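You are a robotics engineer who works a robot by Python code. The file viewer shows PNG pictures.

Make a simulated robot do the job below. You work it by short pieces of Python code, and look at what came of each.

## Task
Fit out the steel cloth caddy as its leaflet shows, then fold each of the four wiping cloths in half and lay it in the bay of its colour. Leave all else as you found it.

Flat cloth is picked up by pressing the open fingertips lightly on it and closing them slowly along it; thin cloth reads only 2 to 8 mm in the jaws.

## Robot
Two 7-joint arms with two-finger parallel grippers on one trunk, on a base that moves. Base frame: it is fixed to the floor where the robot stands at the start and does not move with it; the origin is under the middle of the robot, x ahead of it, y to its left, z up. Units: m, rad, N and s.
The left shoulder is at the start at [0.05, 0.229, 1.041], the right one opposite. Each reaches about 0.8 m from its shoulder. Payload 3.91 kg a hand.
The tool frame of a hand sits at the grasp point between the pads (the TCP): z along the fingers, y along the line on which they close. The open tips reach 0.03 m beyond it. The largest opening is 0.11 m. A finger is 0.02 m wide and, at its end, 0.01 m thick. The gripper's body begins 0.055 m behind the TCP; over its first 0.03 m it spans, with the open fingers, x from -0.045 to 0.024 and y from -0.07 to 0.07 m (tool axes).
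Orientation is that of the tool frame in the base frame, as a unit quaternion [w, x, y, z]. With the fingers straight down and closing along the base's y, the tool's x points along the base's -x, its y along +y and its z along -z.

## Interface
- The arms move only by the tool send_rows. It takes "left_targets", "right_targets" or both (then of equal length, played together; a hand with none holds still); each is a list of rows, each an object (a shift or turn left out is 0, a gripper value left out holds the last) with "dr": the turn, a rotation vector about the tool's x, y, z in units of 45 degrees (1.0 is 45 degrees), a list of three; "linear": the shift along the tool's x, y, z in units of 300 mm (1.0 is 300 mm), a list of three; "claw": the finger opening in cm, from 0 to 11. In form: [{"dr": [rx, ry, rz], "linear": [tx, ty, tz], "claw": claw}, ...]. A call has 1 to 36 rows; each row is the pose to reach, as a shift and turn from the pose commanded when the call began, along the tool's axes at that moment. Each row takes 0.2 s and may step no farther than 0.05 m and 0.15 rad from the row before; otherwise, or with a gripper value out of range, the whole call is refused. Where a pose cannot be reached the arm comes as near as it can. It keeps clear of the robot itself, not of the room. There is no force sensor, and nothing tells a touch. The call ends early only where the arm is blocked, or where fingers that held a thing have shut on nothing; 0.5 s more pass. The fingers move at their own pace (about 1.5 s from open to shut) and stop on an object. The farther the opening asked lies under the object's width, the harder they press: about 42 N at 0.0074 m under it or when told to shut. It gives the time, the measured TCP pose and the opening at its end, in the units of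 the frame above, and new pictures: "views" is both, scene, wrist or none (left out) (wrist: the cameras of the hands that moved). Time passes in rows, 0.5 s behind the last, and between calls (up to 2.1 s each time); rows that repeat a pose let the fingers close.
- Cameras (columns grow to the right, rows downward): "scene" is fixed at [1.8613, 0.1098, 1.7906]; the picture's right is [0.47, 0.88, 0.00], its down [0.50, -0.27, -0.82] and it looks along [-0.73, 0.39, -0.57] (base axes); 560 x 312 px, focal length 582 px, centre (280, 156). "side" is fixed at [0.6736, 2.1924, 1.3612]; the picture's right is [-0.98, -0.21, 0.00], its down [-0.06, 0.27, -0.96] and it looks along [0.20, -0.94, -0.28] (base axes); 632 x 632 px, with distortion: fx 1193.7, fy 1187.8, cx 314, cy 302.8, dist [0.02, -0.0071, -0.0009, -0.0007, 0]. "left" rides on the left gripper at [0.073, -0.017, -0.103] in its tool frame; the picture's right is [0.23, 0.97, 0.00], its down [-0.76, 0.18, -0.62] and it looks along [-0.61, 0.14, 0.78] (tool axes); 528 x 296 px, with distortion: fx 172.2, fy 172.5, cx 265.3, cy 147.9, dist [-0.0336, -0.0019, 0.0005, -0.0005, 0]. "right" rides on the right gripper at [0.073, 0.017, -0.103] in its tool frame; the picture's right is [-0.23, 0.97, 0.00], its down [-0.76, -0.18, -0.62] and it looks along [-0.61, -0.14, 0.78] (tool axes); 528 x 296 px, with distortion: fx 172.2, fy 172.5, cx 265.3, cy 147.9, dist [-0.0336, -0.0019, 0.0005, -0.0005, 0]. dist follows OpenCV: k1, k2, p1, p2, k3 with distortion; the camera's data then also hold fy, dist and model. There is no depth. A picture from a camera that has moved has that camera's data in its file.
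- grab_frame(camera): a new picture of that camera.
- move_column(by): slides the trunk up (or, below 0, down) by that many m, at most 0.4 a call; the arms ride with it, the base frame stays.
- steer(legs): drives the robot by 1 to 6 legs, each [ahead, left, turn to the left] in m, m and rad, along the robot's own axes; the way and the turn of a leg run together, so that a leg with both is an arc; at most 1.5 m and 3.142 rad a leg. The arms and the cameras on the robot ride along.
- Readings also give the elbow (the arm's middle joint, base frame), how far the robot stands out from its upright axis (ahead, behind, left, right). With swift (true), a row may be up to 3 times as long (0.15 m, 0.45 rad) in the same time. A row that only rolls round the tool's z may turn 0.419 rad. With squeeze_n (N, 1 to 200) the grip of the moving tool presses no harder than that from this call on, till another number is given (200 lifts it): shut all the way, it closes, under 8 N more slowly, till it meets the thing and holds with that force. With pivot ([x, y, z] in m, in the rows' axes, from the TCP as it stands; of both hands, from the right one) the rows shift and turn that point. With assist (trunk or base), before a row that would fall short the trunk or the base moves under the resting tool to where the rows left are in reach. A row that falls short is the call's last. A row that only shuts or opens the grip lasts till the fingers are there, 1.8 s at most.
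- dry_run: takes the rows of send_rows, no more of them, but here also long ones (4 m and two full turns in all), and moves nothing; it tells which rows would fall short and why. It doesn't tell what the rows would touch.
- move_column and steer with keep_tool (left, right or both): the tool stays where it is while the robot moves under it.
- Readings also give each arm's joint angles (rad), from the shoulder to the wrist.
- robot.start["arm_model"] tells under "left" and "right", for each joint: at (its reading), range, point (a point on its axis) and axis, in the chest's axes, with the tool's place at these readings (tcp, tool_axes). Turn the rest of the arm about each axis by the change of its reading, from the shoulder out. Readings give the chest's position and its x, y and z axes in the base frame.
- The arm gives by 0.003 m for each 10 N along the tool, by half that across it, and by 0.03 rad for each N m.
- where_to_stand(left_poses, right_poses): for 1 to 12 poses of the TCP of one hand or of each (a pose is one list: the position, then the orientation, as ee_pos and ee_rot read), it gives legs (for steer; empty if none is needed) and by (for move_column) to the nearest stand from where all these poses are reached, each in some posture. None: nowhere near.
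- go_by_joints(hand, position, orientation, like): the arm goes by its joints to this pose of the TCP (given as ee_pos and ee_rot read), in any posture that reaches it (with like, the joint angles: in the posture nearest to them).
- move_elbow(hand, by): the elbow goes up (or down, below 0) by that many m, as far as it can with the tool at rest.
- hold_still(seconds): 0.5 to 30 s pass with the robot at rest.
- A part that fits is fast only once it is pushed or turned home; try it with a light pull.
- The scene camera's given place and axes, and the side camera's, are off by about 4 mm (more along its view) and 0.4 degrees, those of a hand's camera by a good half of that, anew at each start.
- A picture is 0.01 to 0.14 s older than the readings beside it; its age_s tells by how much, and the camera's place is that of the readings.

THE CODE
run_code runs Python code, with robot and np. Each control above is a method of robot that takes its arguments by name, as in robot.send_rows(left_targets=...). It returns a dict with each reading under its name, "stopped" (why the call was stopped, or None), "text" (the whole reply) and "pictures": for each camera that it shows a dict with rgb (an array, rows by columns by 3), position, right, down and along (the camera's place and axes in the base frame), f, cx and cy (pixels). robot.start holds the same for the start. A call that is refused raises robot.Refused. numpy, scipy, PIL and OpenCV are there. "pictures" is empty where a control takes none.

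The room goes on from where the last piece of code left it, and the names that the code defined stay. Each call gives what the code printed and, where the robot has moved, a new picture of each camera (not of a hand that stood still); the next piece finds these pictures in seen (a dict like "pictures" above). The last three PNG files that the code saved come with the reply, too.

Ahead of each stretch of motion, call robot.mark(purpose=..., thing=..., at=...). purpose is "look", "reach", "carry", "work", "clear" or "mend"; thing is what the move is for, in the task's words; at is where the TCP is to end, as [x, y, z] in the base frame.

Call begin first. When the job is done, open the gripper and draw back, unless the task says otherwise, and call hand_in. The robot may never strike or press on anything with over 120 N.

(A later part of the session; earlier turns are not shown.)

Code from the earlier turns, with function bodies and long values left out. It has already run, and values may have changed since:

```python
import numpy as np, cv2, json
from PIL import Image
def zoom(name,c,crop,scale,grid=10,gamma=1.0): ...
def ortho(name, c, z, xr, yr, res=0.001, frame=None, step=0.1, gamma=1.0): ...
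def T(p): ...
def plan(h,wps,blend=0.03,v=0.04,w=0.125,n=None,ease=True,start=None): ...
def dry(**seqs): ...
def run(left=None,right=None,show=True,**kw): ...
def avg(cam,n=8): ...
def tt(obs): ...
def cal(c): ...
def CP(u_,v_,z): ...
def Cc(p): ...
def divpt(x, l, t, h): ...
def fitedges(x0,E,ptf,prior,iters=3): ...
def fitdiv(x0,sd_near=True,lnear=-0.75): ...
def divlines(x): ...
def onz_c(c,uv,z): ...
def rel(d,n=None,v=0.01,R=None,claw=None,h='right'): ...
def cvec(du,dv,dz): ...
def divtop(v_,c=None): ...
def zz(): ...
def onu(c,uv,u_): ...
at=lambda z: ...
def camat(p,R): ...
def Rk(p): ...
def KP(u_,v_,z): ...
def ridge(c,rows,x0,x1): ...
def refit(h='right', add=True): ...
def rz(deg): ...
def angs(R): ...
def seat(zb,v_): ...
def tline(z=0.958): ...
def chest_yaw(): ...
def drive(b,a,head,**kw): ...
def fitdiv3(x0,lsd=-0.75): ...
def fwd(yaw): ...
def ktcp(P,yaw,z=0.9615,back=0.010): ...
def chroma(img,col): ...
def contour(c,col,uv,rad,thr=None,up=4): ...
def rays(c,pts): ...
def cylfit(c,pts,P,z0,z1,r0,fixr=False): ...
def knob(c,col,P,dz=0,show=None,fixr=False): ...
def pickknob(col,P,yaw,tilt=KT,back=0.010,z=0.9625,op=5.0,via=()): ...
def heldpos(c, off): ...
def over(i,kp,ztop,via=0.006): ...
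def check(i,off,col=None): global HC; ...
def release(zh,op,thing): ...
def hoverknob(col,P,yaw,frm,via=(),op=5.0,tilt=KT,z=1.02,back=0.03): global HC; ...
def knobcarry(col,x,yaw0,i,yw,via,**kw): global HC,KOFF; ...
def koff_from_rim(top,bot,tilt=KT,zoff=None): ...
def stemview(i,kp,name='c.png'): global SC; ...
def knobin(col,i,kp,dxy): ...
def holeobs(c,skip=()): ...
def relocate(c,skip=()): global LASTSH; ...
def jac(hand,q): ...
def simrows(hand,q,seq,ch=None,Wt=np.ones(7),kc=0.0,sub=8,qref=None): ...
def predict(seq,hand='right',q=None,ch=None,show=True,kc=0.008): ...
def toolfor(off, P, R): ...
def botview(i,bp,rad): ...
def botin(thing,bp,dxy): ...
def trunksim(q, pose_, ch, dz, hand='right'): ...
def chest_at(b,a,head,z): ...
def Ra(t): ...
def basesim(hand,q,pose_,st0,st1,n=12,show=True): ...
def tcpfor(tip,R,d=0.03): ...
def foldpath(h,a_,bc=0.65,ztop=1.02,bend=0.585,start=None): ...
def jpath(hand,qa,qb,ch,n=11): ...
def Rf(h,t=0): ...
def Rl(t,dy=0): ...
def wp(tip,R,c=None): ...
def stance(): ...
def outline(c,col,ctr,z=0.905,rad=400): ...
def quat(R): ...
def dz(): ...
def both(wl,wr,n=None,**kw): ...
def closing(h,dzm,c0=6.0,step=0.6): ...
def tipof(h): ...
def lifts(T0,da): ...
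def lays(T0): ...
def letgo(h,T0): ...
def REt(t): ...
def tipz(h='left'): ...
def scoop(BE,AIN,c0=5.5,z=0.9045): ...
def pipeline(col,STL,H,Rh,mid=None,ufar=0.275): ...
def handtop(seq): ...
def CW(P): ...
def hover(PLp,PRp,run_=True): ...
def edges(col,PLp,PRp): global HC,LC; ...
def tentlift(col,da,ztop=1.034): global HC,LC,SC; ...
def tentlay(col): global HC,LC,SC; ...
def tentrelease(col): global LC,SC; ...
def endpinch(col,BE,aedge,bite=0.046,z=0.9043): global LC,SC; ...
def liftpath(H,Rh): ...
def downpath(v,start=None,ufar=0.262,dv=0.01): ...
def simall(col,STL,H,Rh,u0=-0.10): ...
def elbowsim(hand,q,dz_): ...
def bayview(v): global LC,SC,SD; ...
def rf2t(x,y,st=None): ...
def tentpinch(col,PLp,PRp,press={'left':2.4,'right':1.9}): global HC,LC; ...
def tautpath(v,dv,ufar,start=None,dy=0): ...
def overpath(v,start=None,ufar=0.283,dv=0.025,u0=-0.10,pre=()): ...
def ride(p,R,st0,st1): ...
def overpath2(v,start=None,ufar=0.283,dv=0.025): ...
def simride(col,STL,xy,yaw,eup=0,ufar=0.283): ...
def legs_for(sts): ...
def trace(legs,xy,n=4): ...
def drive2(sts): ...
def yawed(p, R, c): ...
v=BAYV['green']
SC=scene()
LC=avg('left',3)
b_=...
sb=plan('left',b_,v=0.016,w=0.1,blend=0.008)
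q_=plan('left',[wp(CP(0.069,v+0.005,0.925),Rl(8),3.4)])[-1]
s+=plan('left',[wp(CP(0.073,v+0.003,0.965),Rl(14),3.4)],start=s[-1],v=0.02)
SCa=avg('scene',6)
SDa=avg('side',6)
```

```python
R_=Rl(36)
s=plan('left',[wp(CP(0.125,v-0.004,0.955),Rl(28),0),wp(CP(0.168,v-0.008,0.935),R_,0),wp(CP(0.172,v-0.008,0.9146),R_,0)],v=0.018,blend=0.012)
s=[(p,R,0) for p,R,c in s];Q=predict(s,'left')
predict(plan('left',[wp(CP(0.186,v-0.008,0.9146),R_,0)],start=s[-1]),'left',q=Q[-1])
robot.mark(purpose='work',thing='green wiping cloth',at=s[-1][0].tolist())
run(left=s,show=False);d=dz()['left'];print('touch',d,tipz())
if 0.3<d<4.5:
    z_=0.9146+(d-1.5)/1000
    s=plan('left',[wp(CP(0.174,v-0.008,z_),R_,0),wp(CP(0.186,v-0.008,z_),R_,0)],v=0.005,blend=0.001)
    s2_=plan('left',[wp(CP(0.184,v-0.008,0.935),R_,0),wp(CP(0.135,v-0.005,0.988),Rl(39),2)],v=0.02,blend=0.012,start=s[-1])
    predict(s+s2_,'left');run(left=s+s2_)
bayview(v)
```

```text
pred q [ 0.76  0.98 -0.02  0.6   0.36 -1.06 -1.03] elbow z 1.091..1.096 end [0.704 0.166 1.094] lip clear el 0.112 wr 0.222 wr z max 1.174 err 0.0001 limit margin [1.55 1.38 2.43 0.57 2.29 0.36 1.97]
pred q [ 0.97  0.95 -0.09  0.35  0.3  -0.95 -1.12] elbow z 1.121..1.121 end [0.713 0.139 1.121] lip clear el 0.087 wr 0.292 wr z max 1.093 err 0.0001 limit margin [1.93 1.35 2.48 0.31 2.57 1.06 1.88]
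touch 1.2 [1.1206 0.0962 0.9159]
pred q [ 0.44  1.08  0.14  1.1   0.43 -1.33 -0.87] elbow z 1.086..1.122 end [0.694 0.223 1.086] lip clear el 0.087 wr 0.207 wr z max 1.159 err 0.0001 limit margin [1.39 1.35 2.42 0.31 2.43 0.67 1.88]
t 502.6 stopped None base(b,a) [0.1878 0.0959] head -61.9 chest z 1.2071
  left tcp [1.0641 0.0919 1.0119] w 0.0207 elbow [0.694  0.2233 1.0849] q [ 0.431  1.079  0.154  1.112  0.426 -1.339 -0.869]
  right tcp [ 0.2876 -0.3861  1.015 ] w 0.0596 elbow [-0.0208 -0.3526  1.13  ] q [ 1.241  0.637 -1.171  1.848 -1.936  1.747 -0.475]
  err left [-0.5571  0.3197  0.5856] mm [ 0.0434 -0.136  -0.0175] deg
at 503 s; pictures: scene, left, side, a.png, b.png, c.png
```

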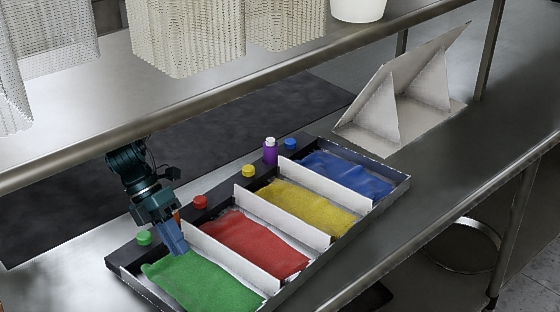

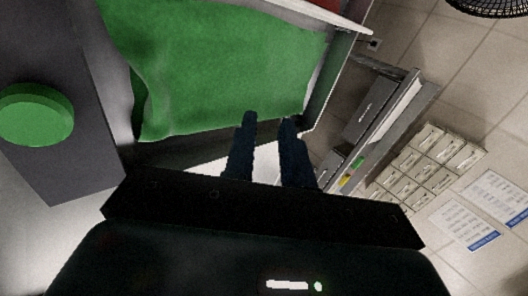

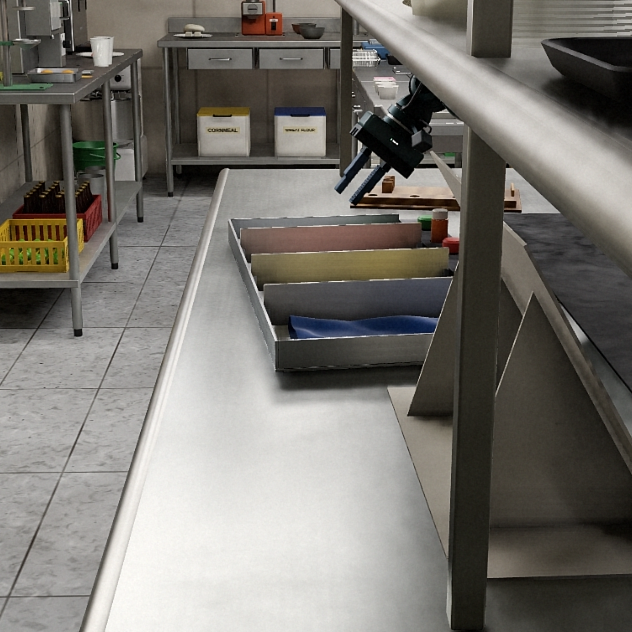

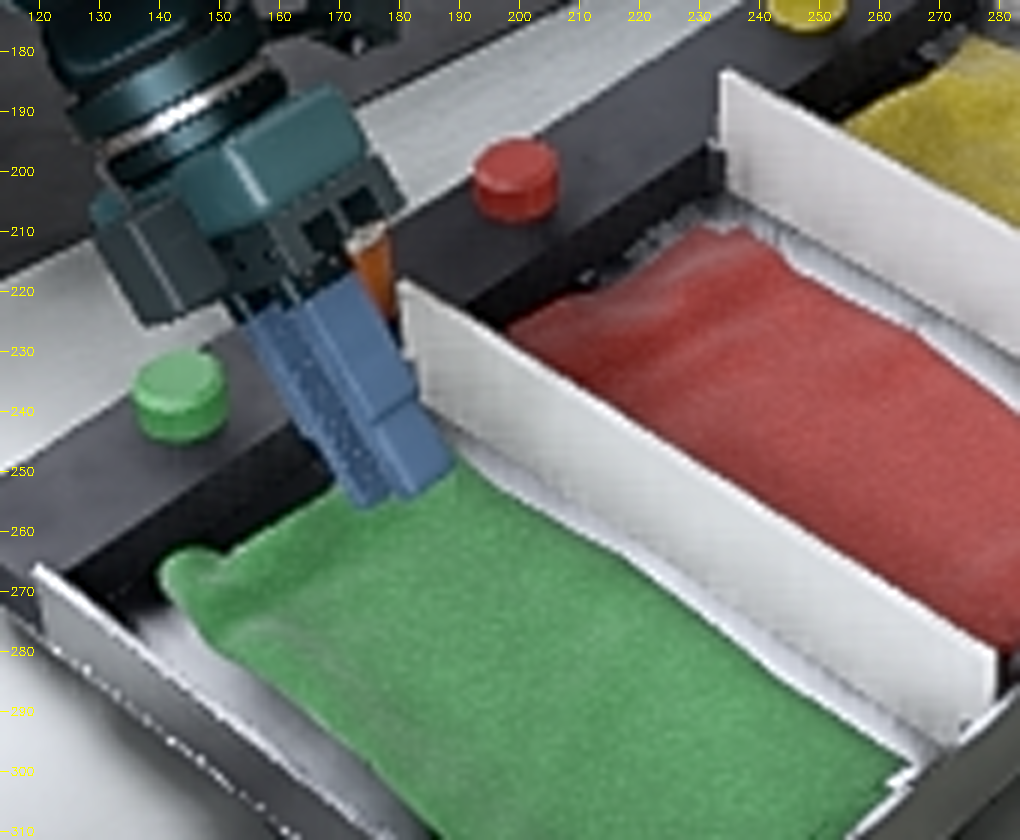

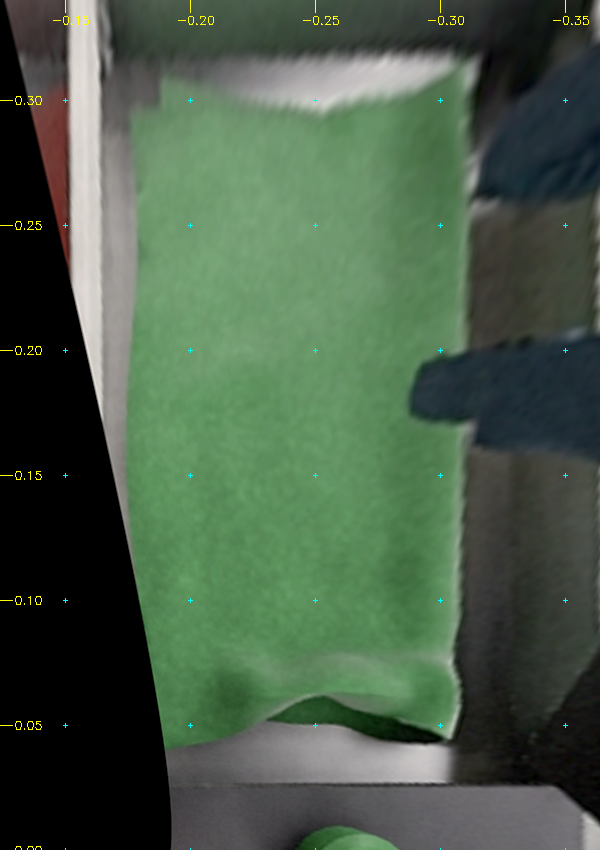

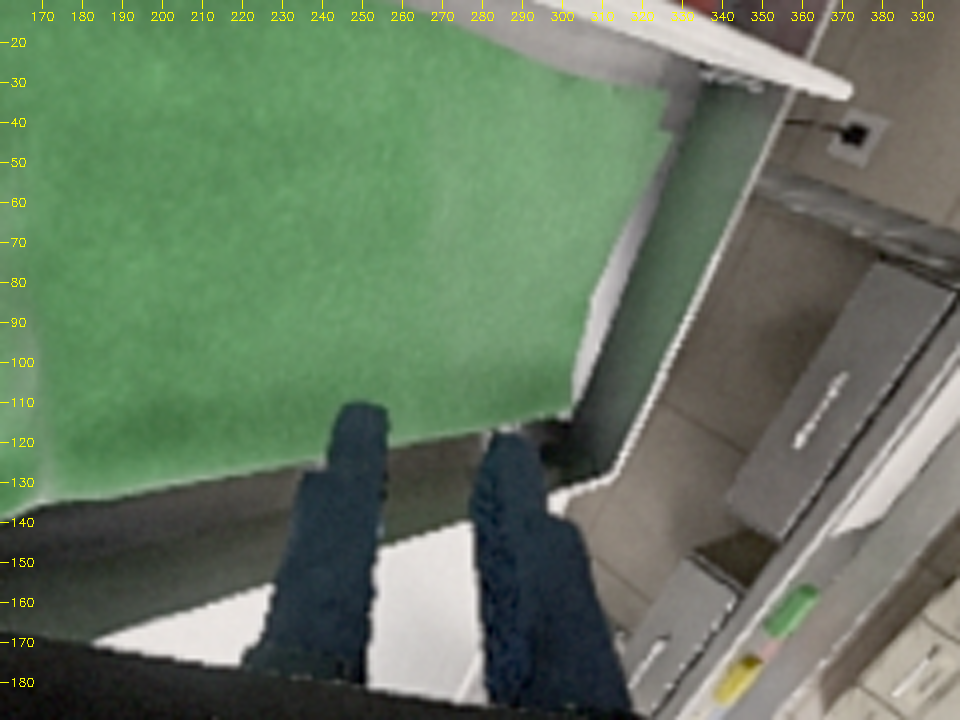

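```python
hd=stance()[2]
end=wp(np.r_[0.655,-0.22,1.01], rz(-48)@Rf('left',30),8)
s=plan('left',[wp(CP(0.06,v-0.008,1.018),Rl(46),3),wp(CP(-0.06,v-0.04,1.024),Rl(50,-10),5),end],v=0.035,blend=0.03)
Q=predict(s,'left');print(len(s),handtop(s));dry(left=s)
for x in s[::2]: print(Cc(T(x[0]+0.03*x[1][:,2])).round(3), T(x[0]+0.03*x[1][:,2]).round(3),round(x[2],1))
```

```text
pred q [ 0.68  0.63 -0.45  2.08  0.57 -1.95 -0.73] elbow z 1.019..1.079 end [0.652 0.091 1.019] lip clear el 0.129 wr 0.039 wr z max 1.201 err 0.0000 limit margin [0.81 1.03 2.09 0.29 2.29 0.06 2.19]
17 0.081
{'left': 17} every row is in reach
[ 0.119 -0.25   0.994] [1.068 0.091 0.994] 2.2
[ 0.056 -0.254  1.016] [1.006 0.078 1.016] 3.1
[-0.01  -0.271  1.022] [0.942 0.053 1.022] 4.2
[-0.074 -0.297  1.023] [0.882 0.019 1.023] 5.2
[-0.13  -0.343  1.02 ] [ 0.833 -0.034  1.02 ] 5.8
[-0.186 -0.389  1.017] [ 0.784 -0.086  1.017] 6.4
[-0.242 -0.434  1.014] [ 0.734 -0.139  1.014] 7.0
[-0.298 -0.479  1.011] [ 0.684 -0.191  1.011] 7.6
[-0.331 -0.504  1.01 ] [ 0.655 -0.22   1.01 ] 8.0
at 503 s; pictures: scene, side
```

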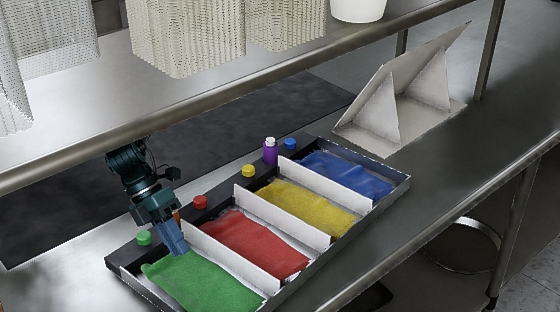

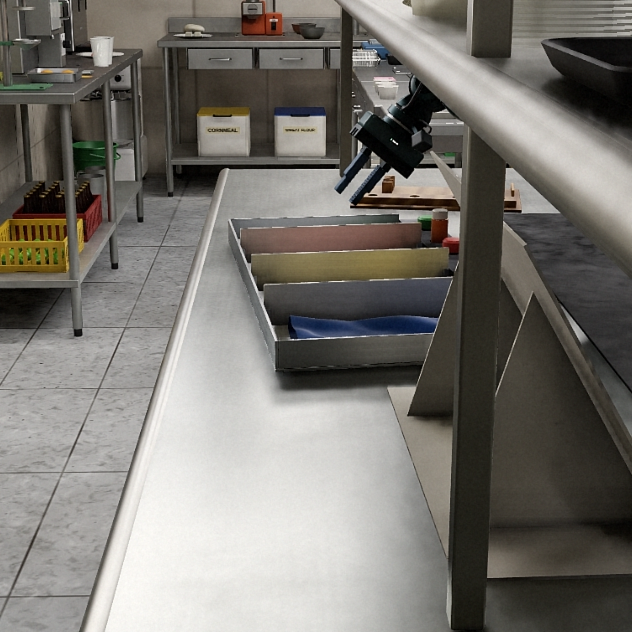

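```python
end=wp(np.r_[0.65,-0.23,1.002], rz(-48)@Rf('left',37),8)
s=plan('left',[wp(CP(0.06,v-0.008,1.018),Rl(46),3),wp(CP(-0.06,v-0.04,1.022),Rl(51,-10),5),end],v=0.035,blend=0.03)
Q=predict(s,'left');print(len(s),handtop(s))
robot.mark(purpose='clear',thing='green wiping cloth',at=s[-1][0].tolist())
run(left=s)
SCa=avg('scene',8);SDa=avg('side',6)
zoom('a.png',SCa,(95,120,420,312),4,grid=0,gamma=0.8)
ortho('b.png',SCa,0.909,(-0.06,0.36),(-0.36,0.36),0.0006,frame=CW,step=0.05,gamma=0.8)
zoom('c.png',SDa,(215,160,540,400),3,grid=0,gamma=0.8)
```

```text
pred q [ 0.61  0.62 -0.48  2.13  0.42 -1.85 -0.71] elbow z 1.006..1.079 end [0.643 0.101 1.006] lip clear el 0.129 wr 0.050 wr z max 1.178 err 0.0000 limit margin [0.8  1.02 2.09 0.26 2.44 0.15 2.19]
17 0.09
t 506.6 stopped None base(b,a) [0.1878 0.0959] head -61.9 chest z 1.2073
  left tcp [ 0.6376 -0.2165  1.0249] w 0.0804 elbow [0.6369 0.0992 1.    ] q [ 0.59   0.593 -0.457  2.136  0.393 -1.862 -0.733]
  right tcp [ 0.2876 -0.3861  1.015 ] w 0.0596 elbow [-0.0208 -0.3526  1.13  ] q [ 1.239  0.637 -1.173  1.848 -1.936  1.747 -0.475]
  err left [-0.3206  0.0971 -1.0591] mm [-0.2005 -0.2132  0.1631] deg
at 507 s; pictures: scene, left, side, a.png, b.png, c.png
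```

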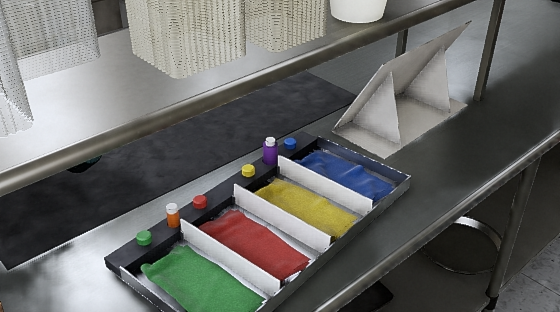

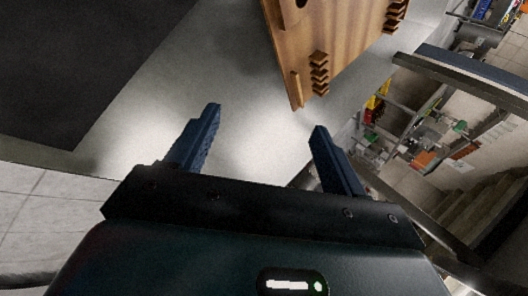

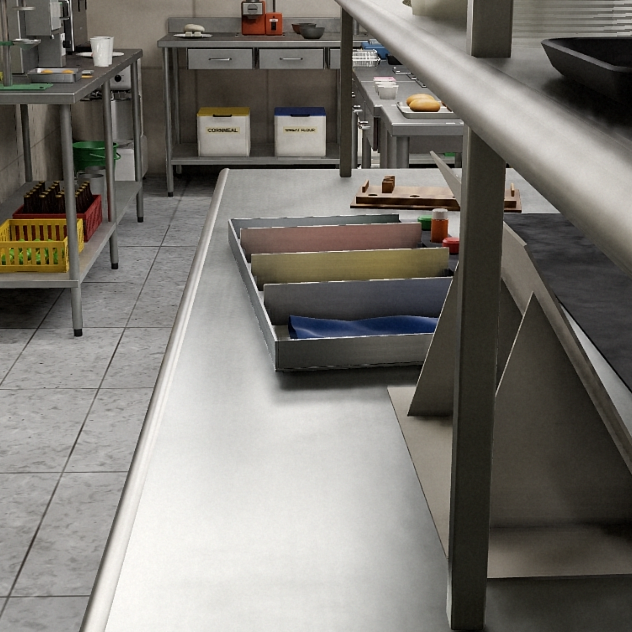

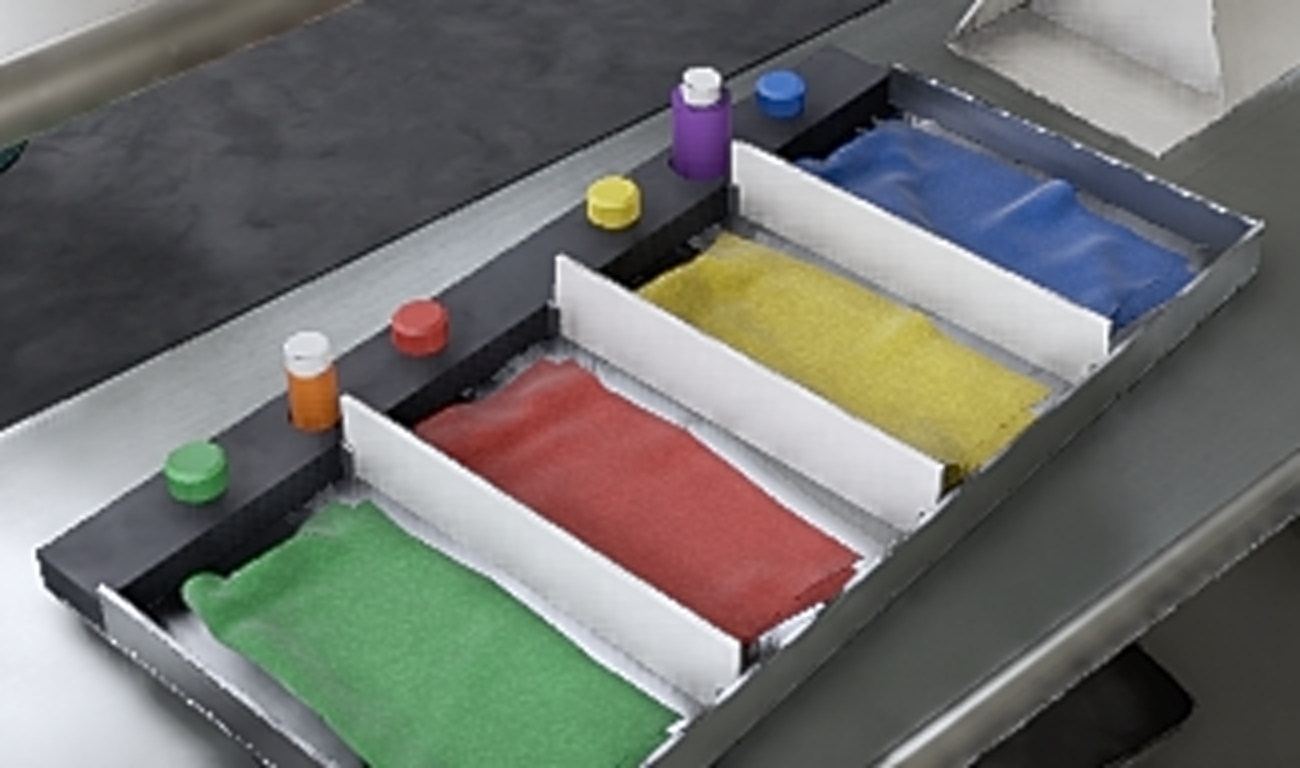

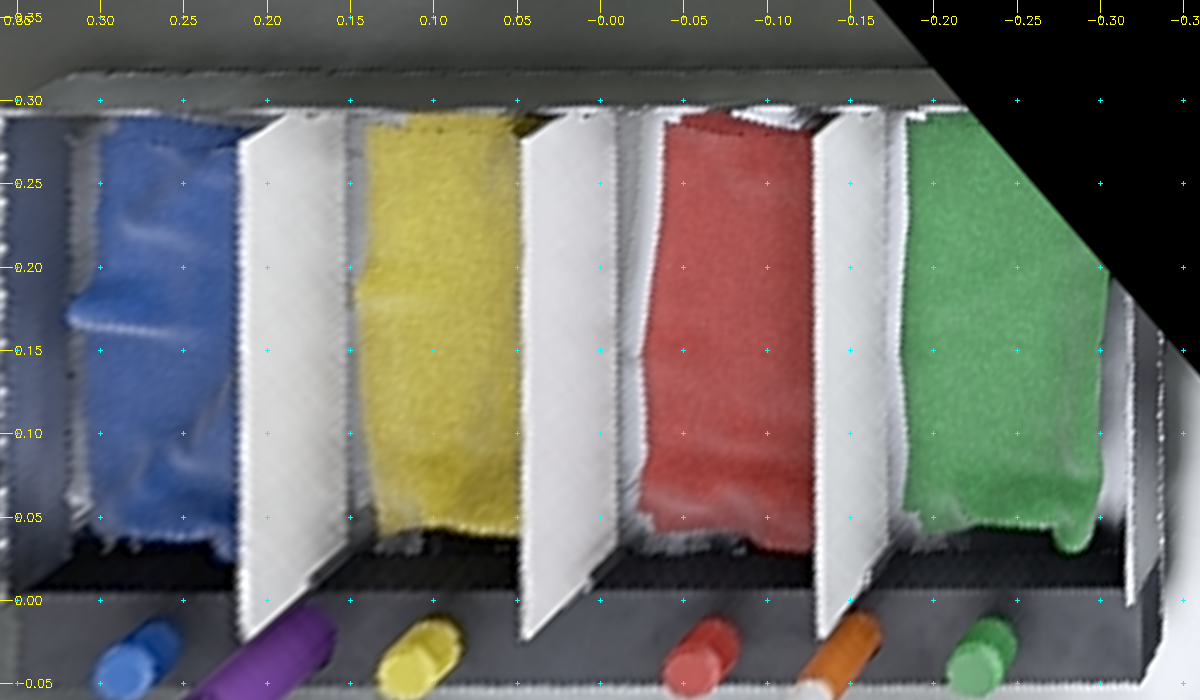

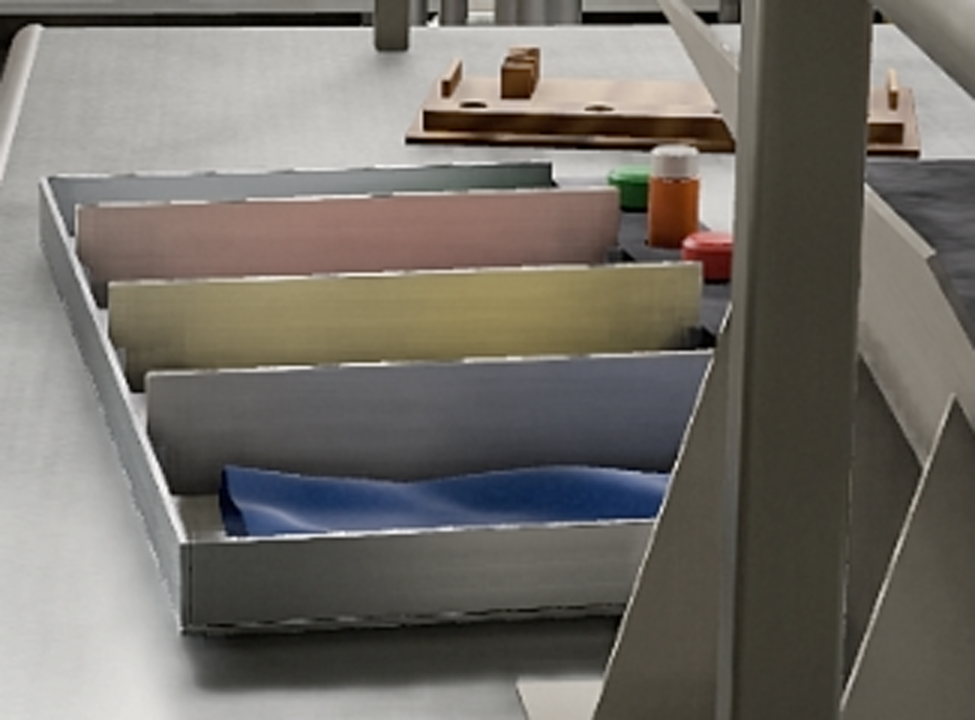

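```python
P0=robot.start['pictures'];print(list(P0))
A=np.vstack([P0['scene']['rgb'],SCa['rgb']]);Image.fromarray(cv2.resize(A,None,fx=1.7,fy=1.7,interpolation=cv2.INTER_CUBIC)).save('a.png')
if 'side' in P0: Image.fromarray(np.hstack([P0['side']['rgb'],SDa['rgb']])).save('b.png')
```

```text
['scene', 'right', 'left', 'side']
at 507 s; pictures: a.png, b.png
```

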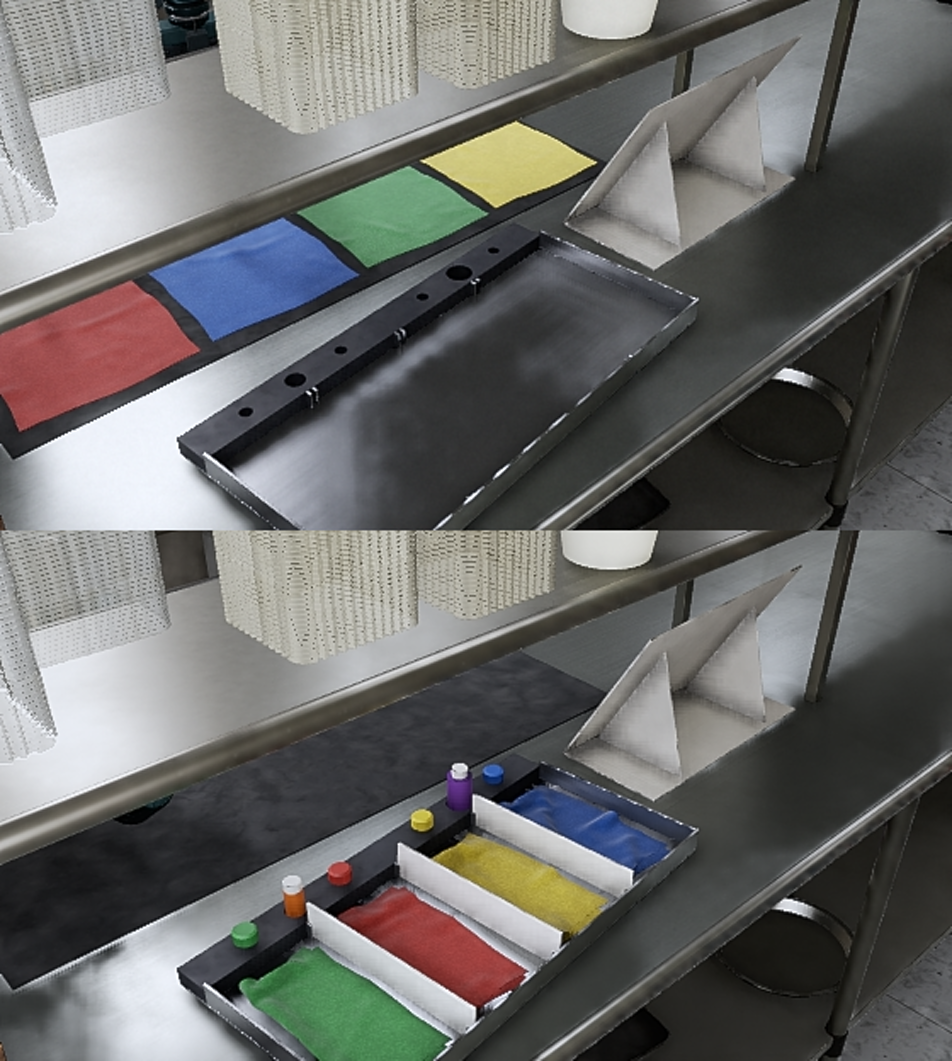

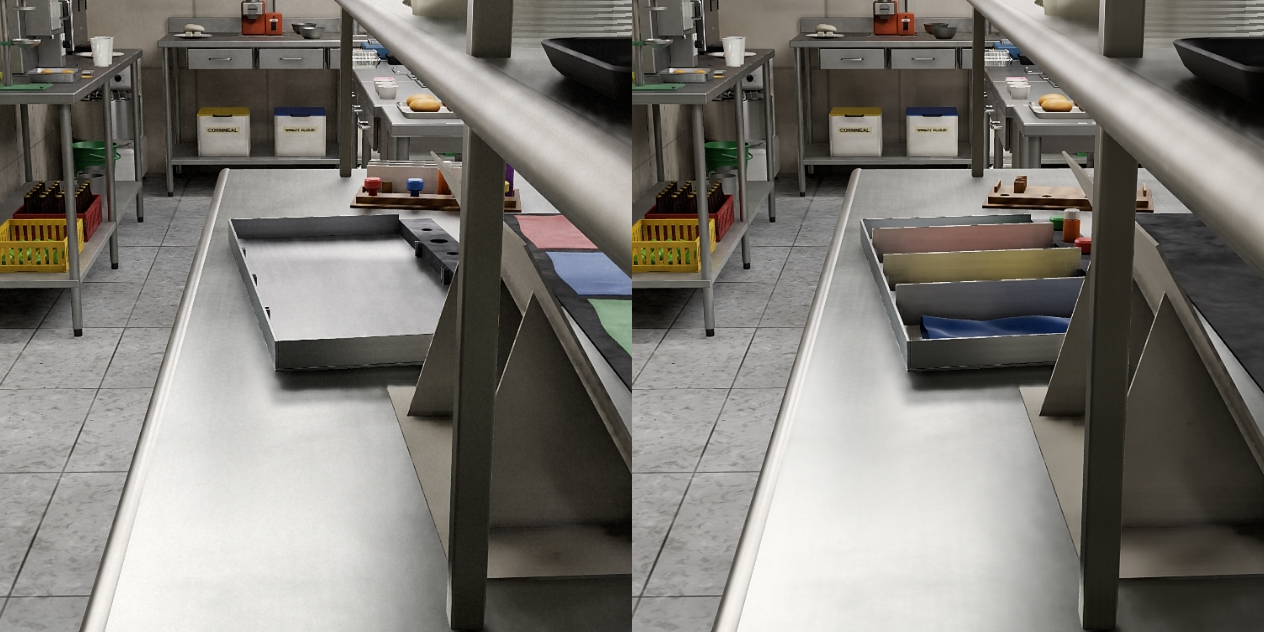

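Request:
hand_in()

```text
Handed in.
```

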